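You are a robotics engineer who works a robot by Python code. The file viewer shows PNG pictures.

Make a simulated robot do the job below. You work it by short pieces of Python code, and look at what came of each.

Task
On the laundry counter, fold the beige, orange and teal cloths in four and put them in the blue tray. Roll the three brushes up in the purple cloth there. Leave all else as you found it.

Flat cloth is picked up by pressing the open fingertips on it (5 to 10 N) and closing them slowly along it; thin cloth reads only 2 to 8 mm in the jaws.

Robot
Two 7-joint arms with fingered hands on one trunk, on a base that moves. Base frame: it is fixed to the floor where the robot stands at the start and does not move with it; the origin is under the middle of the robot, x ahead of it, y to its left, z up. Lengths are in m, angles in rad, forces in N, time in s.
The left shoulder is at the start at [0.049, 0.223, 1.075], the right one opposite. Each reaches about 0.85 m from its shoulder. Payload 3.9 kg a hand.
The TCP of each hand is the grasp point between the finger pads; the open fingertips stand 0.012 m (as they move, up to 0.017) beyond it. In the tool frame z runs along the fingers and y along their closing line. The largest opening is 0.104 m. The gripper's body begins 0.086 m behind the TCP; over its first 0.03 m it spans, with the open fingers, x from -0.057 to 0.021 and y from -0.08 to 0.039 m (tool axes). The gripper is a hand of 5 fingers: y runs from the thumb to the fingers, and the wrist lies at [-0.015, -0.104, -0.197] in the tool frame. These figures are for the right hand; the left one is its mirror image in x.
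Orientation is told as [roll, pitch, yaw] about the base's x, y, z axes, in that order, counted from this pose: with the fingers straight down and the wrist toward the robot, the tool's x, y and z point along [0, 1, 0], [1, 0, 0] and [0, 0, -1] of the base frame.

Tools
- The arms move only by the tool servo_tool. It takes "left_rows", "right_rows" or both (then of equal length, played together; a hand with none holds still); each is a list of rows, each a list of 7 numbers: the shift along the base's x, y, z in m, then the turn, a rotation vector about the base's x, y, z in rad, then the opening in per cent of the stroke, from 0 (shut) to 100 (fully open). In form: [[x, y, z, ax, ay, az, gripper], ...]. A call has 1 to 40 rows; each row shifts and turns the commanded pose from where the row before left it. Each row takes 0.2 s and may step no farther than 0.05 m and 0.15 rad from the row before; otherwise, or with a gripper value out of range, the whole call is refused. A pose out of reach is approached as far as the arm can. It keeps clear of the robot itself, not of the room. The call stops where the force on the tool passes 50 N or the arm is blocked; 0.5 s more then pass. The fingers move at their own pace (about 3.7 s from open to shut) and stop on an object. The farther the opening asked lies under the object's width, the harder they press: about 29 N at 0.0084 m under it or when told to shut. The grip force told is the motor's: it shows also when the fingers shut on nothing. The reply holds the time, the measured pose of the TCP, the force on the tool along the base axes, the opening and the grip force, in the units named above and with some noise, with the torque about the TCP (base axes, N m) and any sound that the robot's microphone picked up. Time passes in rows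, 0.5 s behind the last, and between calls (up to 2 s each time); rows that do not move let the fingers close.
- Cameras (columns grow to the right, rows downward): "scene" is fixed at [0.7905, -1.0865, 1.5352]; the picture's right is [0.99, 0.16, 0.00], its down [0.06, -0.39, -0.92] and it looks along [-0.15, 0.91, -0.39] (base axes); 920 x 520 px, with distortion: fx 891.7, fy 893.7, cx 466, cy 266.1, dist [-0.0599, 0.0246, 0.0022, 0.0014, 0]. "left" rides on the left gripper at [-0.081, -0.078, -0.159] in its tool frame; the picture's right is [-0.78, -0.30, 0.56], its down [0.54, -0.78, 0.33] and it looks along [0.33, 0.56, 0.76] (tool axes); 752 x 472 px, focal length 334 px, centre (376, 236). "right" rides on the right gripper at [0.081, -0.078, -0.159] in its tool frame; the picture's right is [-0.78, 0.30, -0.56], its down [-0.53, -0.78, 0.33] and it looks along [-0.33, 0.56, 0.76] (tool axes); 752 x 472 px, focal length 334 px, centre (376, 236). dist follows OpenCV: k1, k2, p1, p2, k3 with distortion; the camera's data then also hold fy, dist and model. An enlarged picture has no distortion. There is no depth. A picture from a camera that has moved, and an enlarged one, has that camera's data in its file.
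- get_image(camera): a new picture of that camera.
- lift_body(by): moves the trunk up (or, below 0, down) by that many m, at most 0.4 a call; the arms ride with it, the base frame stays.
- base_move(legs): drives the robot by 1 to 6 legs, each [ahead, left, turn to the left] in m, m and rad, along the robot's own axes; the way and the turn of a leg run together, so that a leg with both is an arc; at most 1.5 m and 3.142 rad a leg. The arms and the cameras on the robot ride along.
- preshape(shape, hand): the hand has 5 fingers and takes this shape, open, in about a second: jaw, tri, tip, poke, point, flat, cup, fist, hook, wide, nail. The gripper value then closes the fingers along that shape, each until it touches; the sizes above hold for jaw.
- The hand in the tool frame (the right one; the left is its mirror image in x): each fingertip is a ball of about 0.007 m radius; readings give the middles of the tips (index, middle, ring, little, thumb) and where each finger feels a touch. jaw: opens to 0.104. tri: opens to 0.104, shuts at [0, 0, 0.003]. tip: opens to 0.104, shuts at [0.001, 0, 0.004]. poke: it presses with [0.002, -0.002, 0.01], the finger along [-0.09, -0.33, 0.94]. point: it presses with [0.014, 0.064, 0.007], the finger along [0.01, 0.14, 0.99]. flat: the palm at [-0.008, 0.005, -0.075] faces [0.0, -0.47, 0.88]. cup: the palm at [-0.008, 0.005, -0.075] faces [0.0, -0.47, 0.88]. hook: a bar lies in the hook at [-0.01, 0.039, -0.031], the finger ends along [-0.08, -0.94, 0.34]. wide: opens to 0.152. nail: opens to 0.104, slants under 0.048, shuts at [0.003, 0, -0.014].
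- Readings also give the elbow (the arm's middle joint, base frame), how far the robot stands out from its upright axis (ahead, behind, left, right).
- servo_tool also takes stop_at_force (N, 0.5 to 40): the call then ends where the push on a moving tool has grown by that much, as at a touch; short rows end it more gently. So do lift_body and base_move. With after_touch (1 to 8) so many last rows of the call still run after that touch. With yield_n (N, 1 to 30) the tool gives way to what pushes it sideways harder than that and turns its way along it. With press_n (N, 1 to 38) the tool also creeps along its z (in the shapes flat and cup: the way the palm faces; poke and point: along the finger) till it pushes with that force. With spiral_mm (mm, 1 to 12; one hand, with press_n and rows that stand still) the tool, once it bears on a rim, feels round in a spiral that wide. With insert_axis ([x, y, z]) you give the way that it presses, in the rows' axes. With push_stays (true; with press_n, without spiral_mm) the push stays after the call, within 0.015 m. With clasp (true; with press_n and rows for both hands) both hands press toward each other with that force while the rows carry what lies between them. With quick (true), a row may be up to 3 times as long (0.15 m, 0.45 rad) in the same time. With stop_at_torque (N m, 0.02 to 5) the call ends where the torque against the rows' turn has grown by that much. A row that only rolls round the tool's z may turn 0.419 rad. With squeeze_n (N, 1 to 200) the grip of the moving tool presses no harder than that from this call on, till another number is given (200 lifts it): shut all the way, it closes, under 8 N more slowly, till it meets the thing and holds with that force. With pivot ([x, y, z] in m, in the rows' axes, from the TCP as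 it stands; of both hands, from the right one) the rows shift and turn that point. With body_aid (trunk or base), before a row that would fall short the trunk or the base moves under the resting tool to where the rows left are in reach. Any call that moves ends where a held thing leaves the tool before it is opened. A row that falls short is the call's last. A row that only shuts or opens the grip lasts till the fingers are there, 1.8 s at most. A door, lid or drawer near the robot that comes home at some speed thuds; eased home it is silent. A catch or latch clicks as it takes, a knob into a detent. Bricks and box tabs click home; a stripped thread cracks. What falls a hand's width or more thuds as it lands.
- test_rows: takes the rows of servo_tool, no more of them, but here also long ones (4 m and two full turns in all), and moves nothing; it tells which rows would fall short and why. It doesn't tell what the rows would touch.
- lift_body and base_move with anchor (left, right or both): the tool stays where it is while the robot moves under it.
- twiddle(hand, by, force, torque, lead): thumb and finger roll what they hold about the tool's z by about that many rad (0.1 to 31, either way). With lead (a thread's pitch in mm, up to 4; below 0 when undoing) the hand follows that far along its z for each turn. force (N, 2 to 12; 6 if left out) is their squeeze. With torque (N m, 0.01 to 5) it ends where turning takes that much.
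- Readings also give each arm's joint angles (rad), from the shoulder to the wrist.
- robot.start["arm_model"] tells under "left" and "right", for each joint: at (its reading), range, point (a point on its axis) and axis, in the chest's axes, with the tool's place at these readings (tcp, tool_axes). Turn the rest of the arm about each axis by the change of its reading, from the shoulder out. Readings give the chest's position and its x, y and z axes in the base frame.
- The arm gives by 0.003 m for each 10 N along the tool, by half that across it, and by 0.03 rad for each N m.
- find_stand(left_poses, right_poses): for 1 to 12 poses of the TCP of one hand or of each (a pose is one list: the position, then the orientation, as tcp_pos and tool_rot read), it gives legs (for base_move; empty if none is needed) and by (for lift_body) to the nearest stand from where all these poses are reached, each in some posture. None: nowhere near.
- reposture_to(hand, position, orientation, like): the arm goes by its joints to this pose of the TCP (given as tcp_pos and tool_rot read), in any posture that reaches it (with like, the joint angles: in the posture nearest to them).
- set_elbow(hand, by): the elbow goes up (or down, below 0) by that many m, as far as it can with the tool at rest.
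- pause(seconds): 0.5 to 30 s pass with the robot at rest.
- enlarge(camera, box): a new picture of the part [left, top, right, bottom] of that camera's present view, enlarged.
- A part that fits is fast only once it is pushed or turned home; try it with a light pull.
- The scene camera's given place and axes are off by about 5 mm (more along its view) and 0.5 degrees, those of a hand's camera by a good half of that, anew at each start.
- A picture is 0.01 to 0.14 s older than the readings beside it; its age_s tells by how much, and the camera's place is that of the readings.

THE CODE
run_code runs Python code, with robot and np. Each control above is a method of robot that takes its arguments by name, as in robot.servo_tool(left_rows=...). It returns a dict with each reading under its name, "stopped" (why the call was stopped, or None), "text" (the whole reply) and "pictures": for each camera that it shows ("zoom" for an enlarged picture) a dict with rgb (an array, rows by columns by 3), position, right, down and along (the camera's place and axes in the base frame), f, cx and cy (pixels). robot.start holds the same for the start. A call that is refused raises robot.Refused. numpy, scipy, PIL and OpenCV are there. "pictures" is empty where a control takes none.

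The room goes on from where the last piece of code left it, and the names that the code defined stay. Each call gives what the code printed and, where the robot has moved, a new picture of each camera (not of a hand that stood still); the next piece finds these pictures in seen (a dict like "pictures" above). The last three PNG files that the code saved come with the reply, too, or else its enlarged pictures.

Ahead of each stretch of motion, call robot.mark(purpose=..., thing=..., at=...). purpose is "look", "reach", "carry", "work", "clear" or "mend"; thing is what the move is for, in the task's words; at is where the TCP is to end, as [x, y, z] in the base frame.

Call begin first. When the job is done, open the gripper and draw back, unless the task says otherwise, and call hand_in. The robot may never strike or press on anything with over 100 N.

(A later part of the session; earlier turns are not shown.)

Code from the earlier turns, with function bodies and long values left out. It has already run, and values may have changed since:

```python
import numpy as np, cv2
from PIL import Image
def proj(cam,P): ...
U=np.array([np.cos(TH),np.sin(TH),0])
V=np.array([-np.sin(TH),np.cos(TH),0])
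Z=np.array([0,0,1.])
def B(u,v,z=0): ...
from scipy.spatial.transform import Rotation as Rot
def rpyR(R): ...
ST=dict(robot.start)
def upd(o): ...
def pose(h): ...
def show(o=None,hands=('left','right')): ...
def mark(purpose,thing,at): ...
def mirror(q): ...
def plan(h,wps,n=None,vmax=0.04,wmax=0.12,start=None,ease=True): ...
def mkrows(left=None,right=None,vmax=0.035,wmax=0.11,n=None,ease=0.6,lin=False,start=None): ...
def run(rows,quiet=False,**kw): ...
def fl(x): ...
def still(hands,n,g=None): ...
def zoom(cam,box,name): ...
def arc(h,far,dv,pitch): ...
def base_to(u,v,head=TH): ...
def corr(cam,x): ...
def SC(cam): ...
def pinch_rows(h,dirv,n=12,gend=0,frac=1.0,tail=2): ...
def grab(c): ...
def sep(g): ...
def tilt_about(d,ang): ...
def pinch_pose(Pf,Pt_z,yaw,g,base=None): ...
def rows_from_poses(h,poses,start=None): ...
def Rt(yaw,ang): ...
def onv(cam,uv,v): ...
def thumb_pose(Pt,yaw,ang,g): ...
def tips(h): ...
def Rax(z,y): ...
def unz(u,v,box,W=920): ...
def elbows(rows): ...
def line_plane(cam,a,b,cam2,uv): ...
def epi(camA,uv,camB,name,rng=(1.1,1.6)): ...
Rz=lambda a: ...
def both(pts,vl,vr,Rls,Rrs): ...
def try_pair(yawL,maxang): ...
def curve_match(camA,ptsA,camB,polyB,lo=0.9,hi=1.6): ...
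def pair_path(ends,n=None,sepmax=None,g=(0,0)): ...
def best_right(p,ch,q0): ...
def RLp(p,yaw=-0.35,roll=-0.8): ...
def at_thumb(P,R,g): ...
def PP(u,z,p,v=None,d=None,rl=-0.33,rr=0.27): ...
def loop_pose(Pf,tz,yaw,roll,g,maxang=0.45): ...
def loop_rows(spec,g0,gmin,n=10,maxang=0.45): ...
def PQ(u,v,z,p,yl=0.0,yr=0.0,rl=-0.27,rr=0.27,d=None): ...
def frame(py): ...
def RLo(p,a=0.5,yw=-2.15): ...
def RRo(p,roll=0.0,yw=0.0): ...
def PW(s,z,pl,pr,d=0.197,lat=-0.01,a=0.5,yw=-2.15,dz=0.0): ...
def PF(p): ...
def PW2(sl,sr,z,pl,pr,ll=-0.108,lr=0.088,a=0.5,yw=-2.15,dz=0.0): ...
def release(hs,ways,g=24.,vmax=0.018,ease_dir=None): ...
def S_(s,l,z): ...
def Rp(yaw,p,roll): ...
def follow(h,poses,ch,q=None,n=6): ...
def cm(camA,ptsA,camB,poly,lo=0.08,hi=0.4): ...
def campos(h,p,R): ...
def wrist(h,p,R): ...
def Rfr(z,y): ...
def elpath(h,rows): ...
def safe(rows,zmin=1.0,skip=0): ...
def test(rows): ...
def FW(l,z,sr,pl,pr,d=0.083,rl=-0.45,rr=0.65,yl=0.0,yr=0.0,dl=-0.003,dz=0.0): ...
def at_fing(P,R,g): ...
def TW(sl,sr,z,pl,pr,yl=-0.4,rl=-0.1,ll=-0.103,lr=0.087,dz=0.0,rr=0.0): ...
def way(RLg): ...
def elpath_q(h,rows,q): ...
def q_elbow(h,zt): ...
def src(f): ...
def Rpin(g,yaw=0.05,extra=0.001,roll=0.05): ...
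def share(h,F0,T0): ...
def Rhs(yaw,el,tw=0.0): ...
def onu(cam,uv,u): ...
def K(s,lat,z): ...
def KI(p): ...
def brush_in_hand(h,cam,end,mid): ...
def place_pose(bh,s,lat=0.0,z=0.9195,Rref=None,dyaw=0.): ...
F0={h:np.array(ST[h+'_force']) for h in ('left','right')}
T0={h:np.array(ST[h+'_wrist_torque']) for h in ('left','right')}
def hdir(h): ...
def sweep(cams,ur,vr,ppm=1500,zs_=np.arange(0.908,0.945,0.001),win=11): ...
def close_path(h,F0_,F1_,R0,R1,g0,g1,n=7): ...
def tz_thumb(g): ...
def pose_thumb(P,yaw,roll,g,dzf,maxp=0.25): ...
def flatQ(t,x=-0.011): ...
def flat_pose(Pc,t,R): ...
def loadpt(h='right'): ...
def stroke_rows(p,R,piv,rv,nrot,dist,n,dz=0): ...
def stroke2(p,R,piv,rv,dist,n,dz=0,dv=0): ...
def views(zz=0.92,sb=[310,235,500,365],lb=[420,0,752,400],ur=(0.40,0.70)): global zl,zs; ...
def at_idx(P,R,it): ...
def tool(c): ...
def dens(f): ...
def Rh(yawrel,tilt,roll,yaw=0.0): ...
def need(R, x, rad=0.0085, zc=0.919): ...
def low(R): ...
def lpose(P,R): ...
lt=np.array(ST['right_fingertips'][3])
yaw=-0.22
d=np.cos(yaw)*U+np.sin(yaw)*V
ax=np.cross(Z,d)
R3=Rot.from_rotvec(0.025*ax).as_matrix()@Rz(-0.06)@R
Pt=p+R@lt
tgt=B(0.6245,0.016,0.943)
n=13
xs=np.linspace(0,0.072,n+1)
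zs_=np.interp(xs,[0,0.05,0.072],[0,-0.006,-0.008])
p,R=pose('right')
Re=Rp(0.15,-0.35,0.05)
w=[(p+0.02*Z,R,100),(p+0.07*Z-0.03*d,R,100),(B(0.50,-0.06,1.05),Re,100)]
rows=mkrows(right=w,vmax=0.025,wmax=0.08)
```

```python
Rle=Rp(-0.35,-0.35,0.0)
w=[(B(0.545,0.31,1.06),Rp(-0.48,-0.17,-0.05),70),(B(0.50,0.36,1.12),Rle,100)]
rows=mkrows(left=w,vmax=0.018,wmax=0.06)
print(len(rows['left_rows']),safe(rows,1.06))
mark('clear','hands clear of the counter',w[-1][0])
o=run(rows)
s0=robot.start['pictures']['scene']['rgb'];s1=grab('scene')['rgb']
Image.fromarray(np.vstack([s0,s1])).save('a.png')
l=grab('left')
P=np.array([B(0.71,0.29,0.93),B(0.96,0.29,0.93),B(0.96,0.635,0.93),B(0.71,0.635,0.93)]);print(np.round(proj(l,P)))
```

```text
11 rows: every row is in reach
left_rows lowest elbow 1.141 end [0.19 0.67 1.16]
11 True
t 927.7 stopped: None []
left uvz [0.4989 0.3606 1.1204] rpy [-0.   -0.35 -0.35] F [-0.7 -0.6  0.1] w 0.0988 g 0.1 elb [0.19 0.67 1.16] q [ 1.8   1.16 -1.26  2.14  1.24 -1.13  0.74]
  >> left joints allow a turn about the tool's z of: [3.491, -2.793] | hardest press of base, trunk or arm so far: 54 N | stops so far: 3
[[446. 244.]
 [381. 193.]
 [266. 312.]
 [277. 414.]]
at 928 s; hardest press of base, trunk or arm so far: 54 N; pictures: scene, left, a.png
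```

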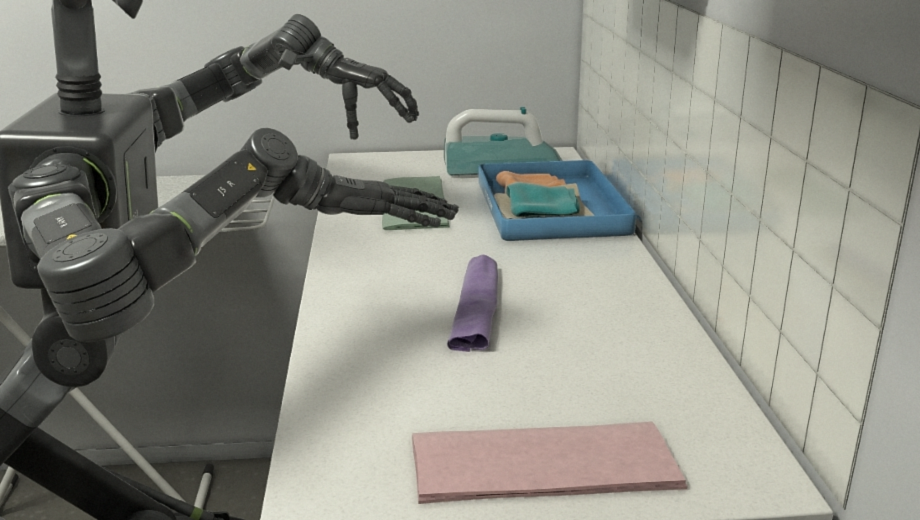

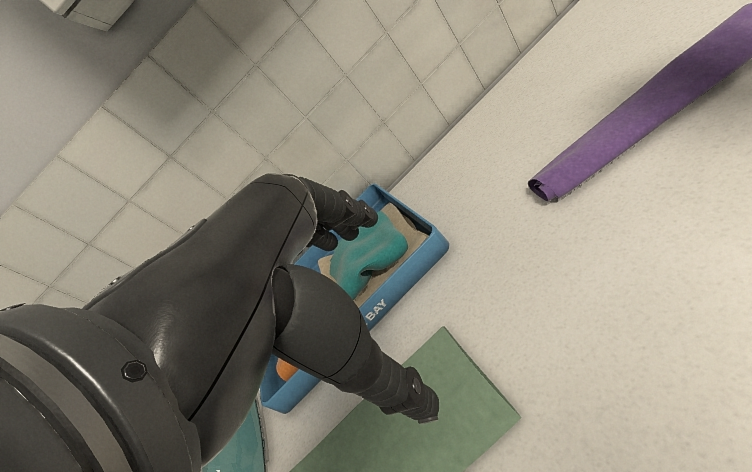

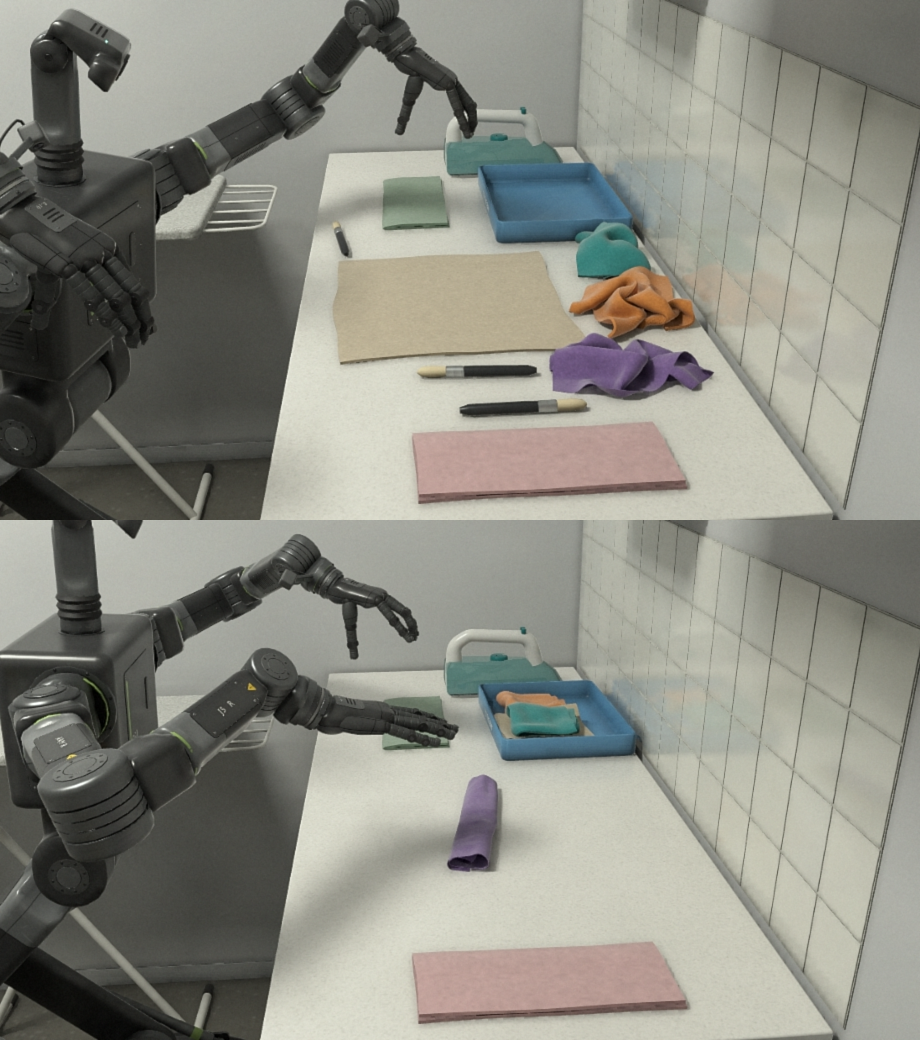

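```python
zoom('left',[300,170,470,330],'a.png')
zoom('scene',[440,310,510,360],'b.png')
zoom('right',[0,0,260,90],'c.png')
```

```text
at 928 s; hardest press of base, trunk or arm so far: 54 N; pictures: a.png, b.png, c.png
```

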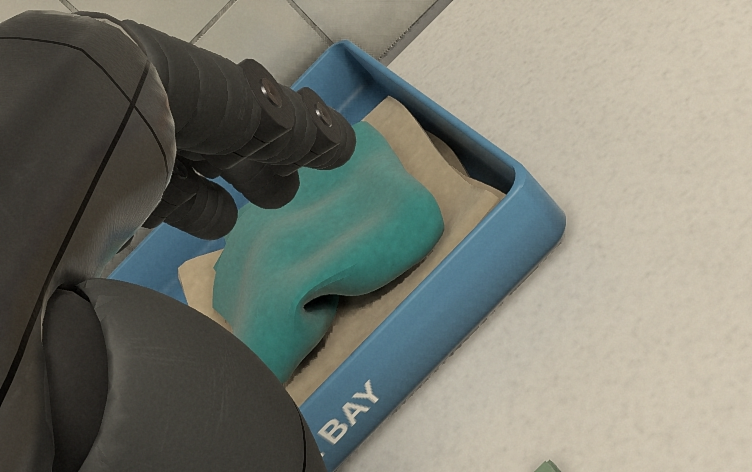

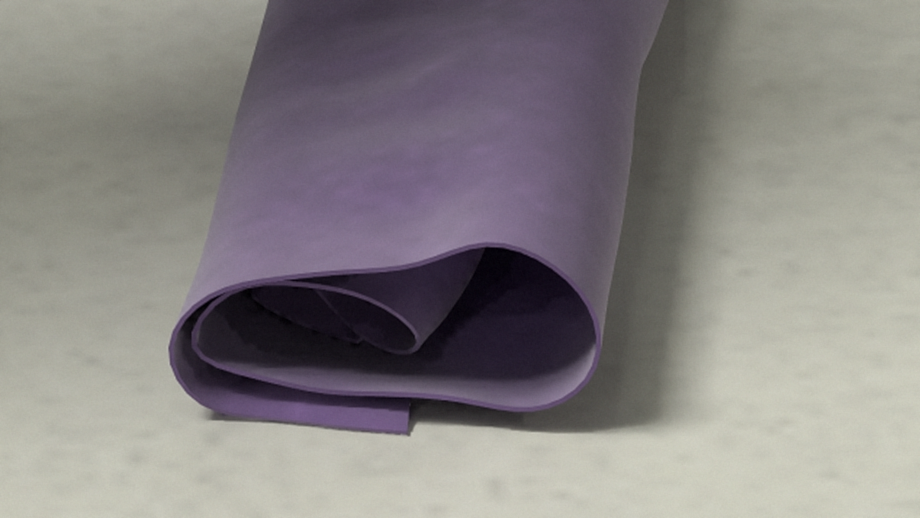

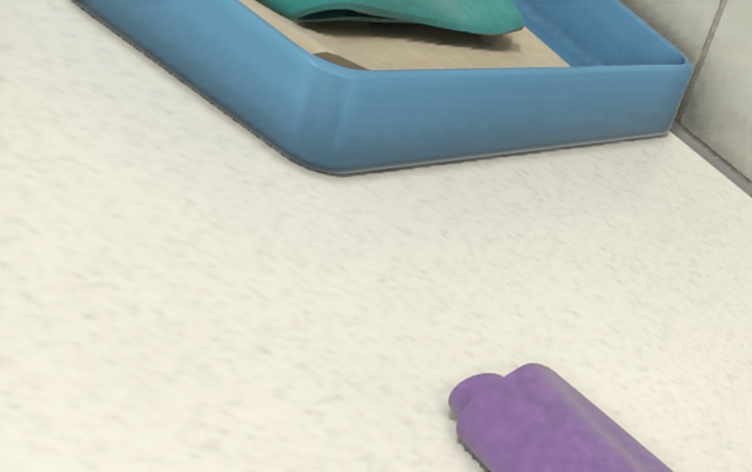

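Request:
hand_in()

```text
Handed in.
```

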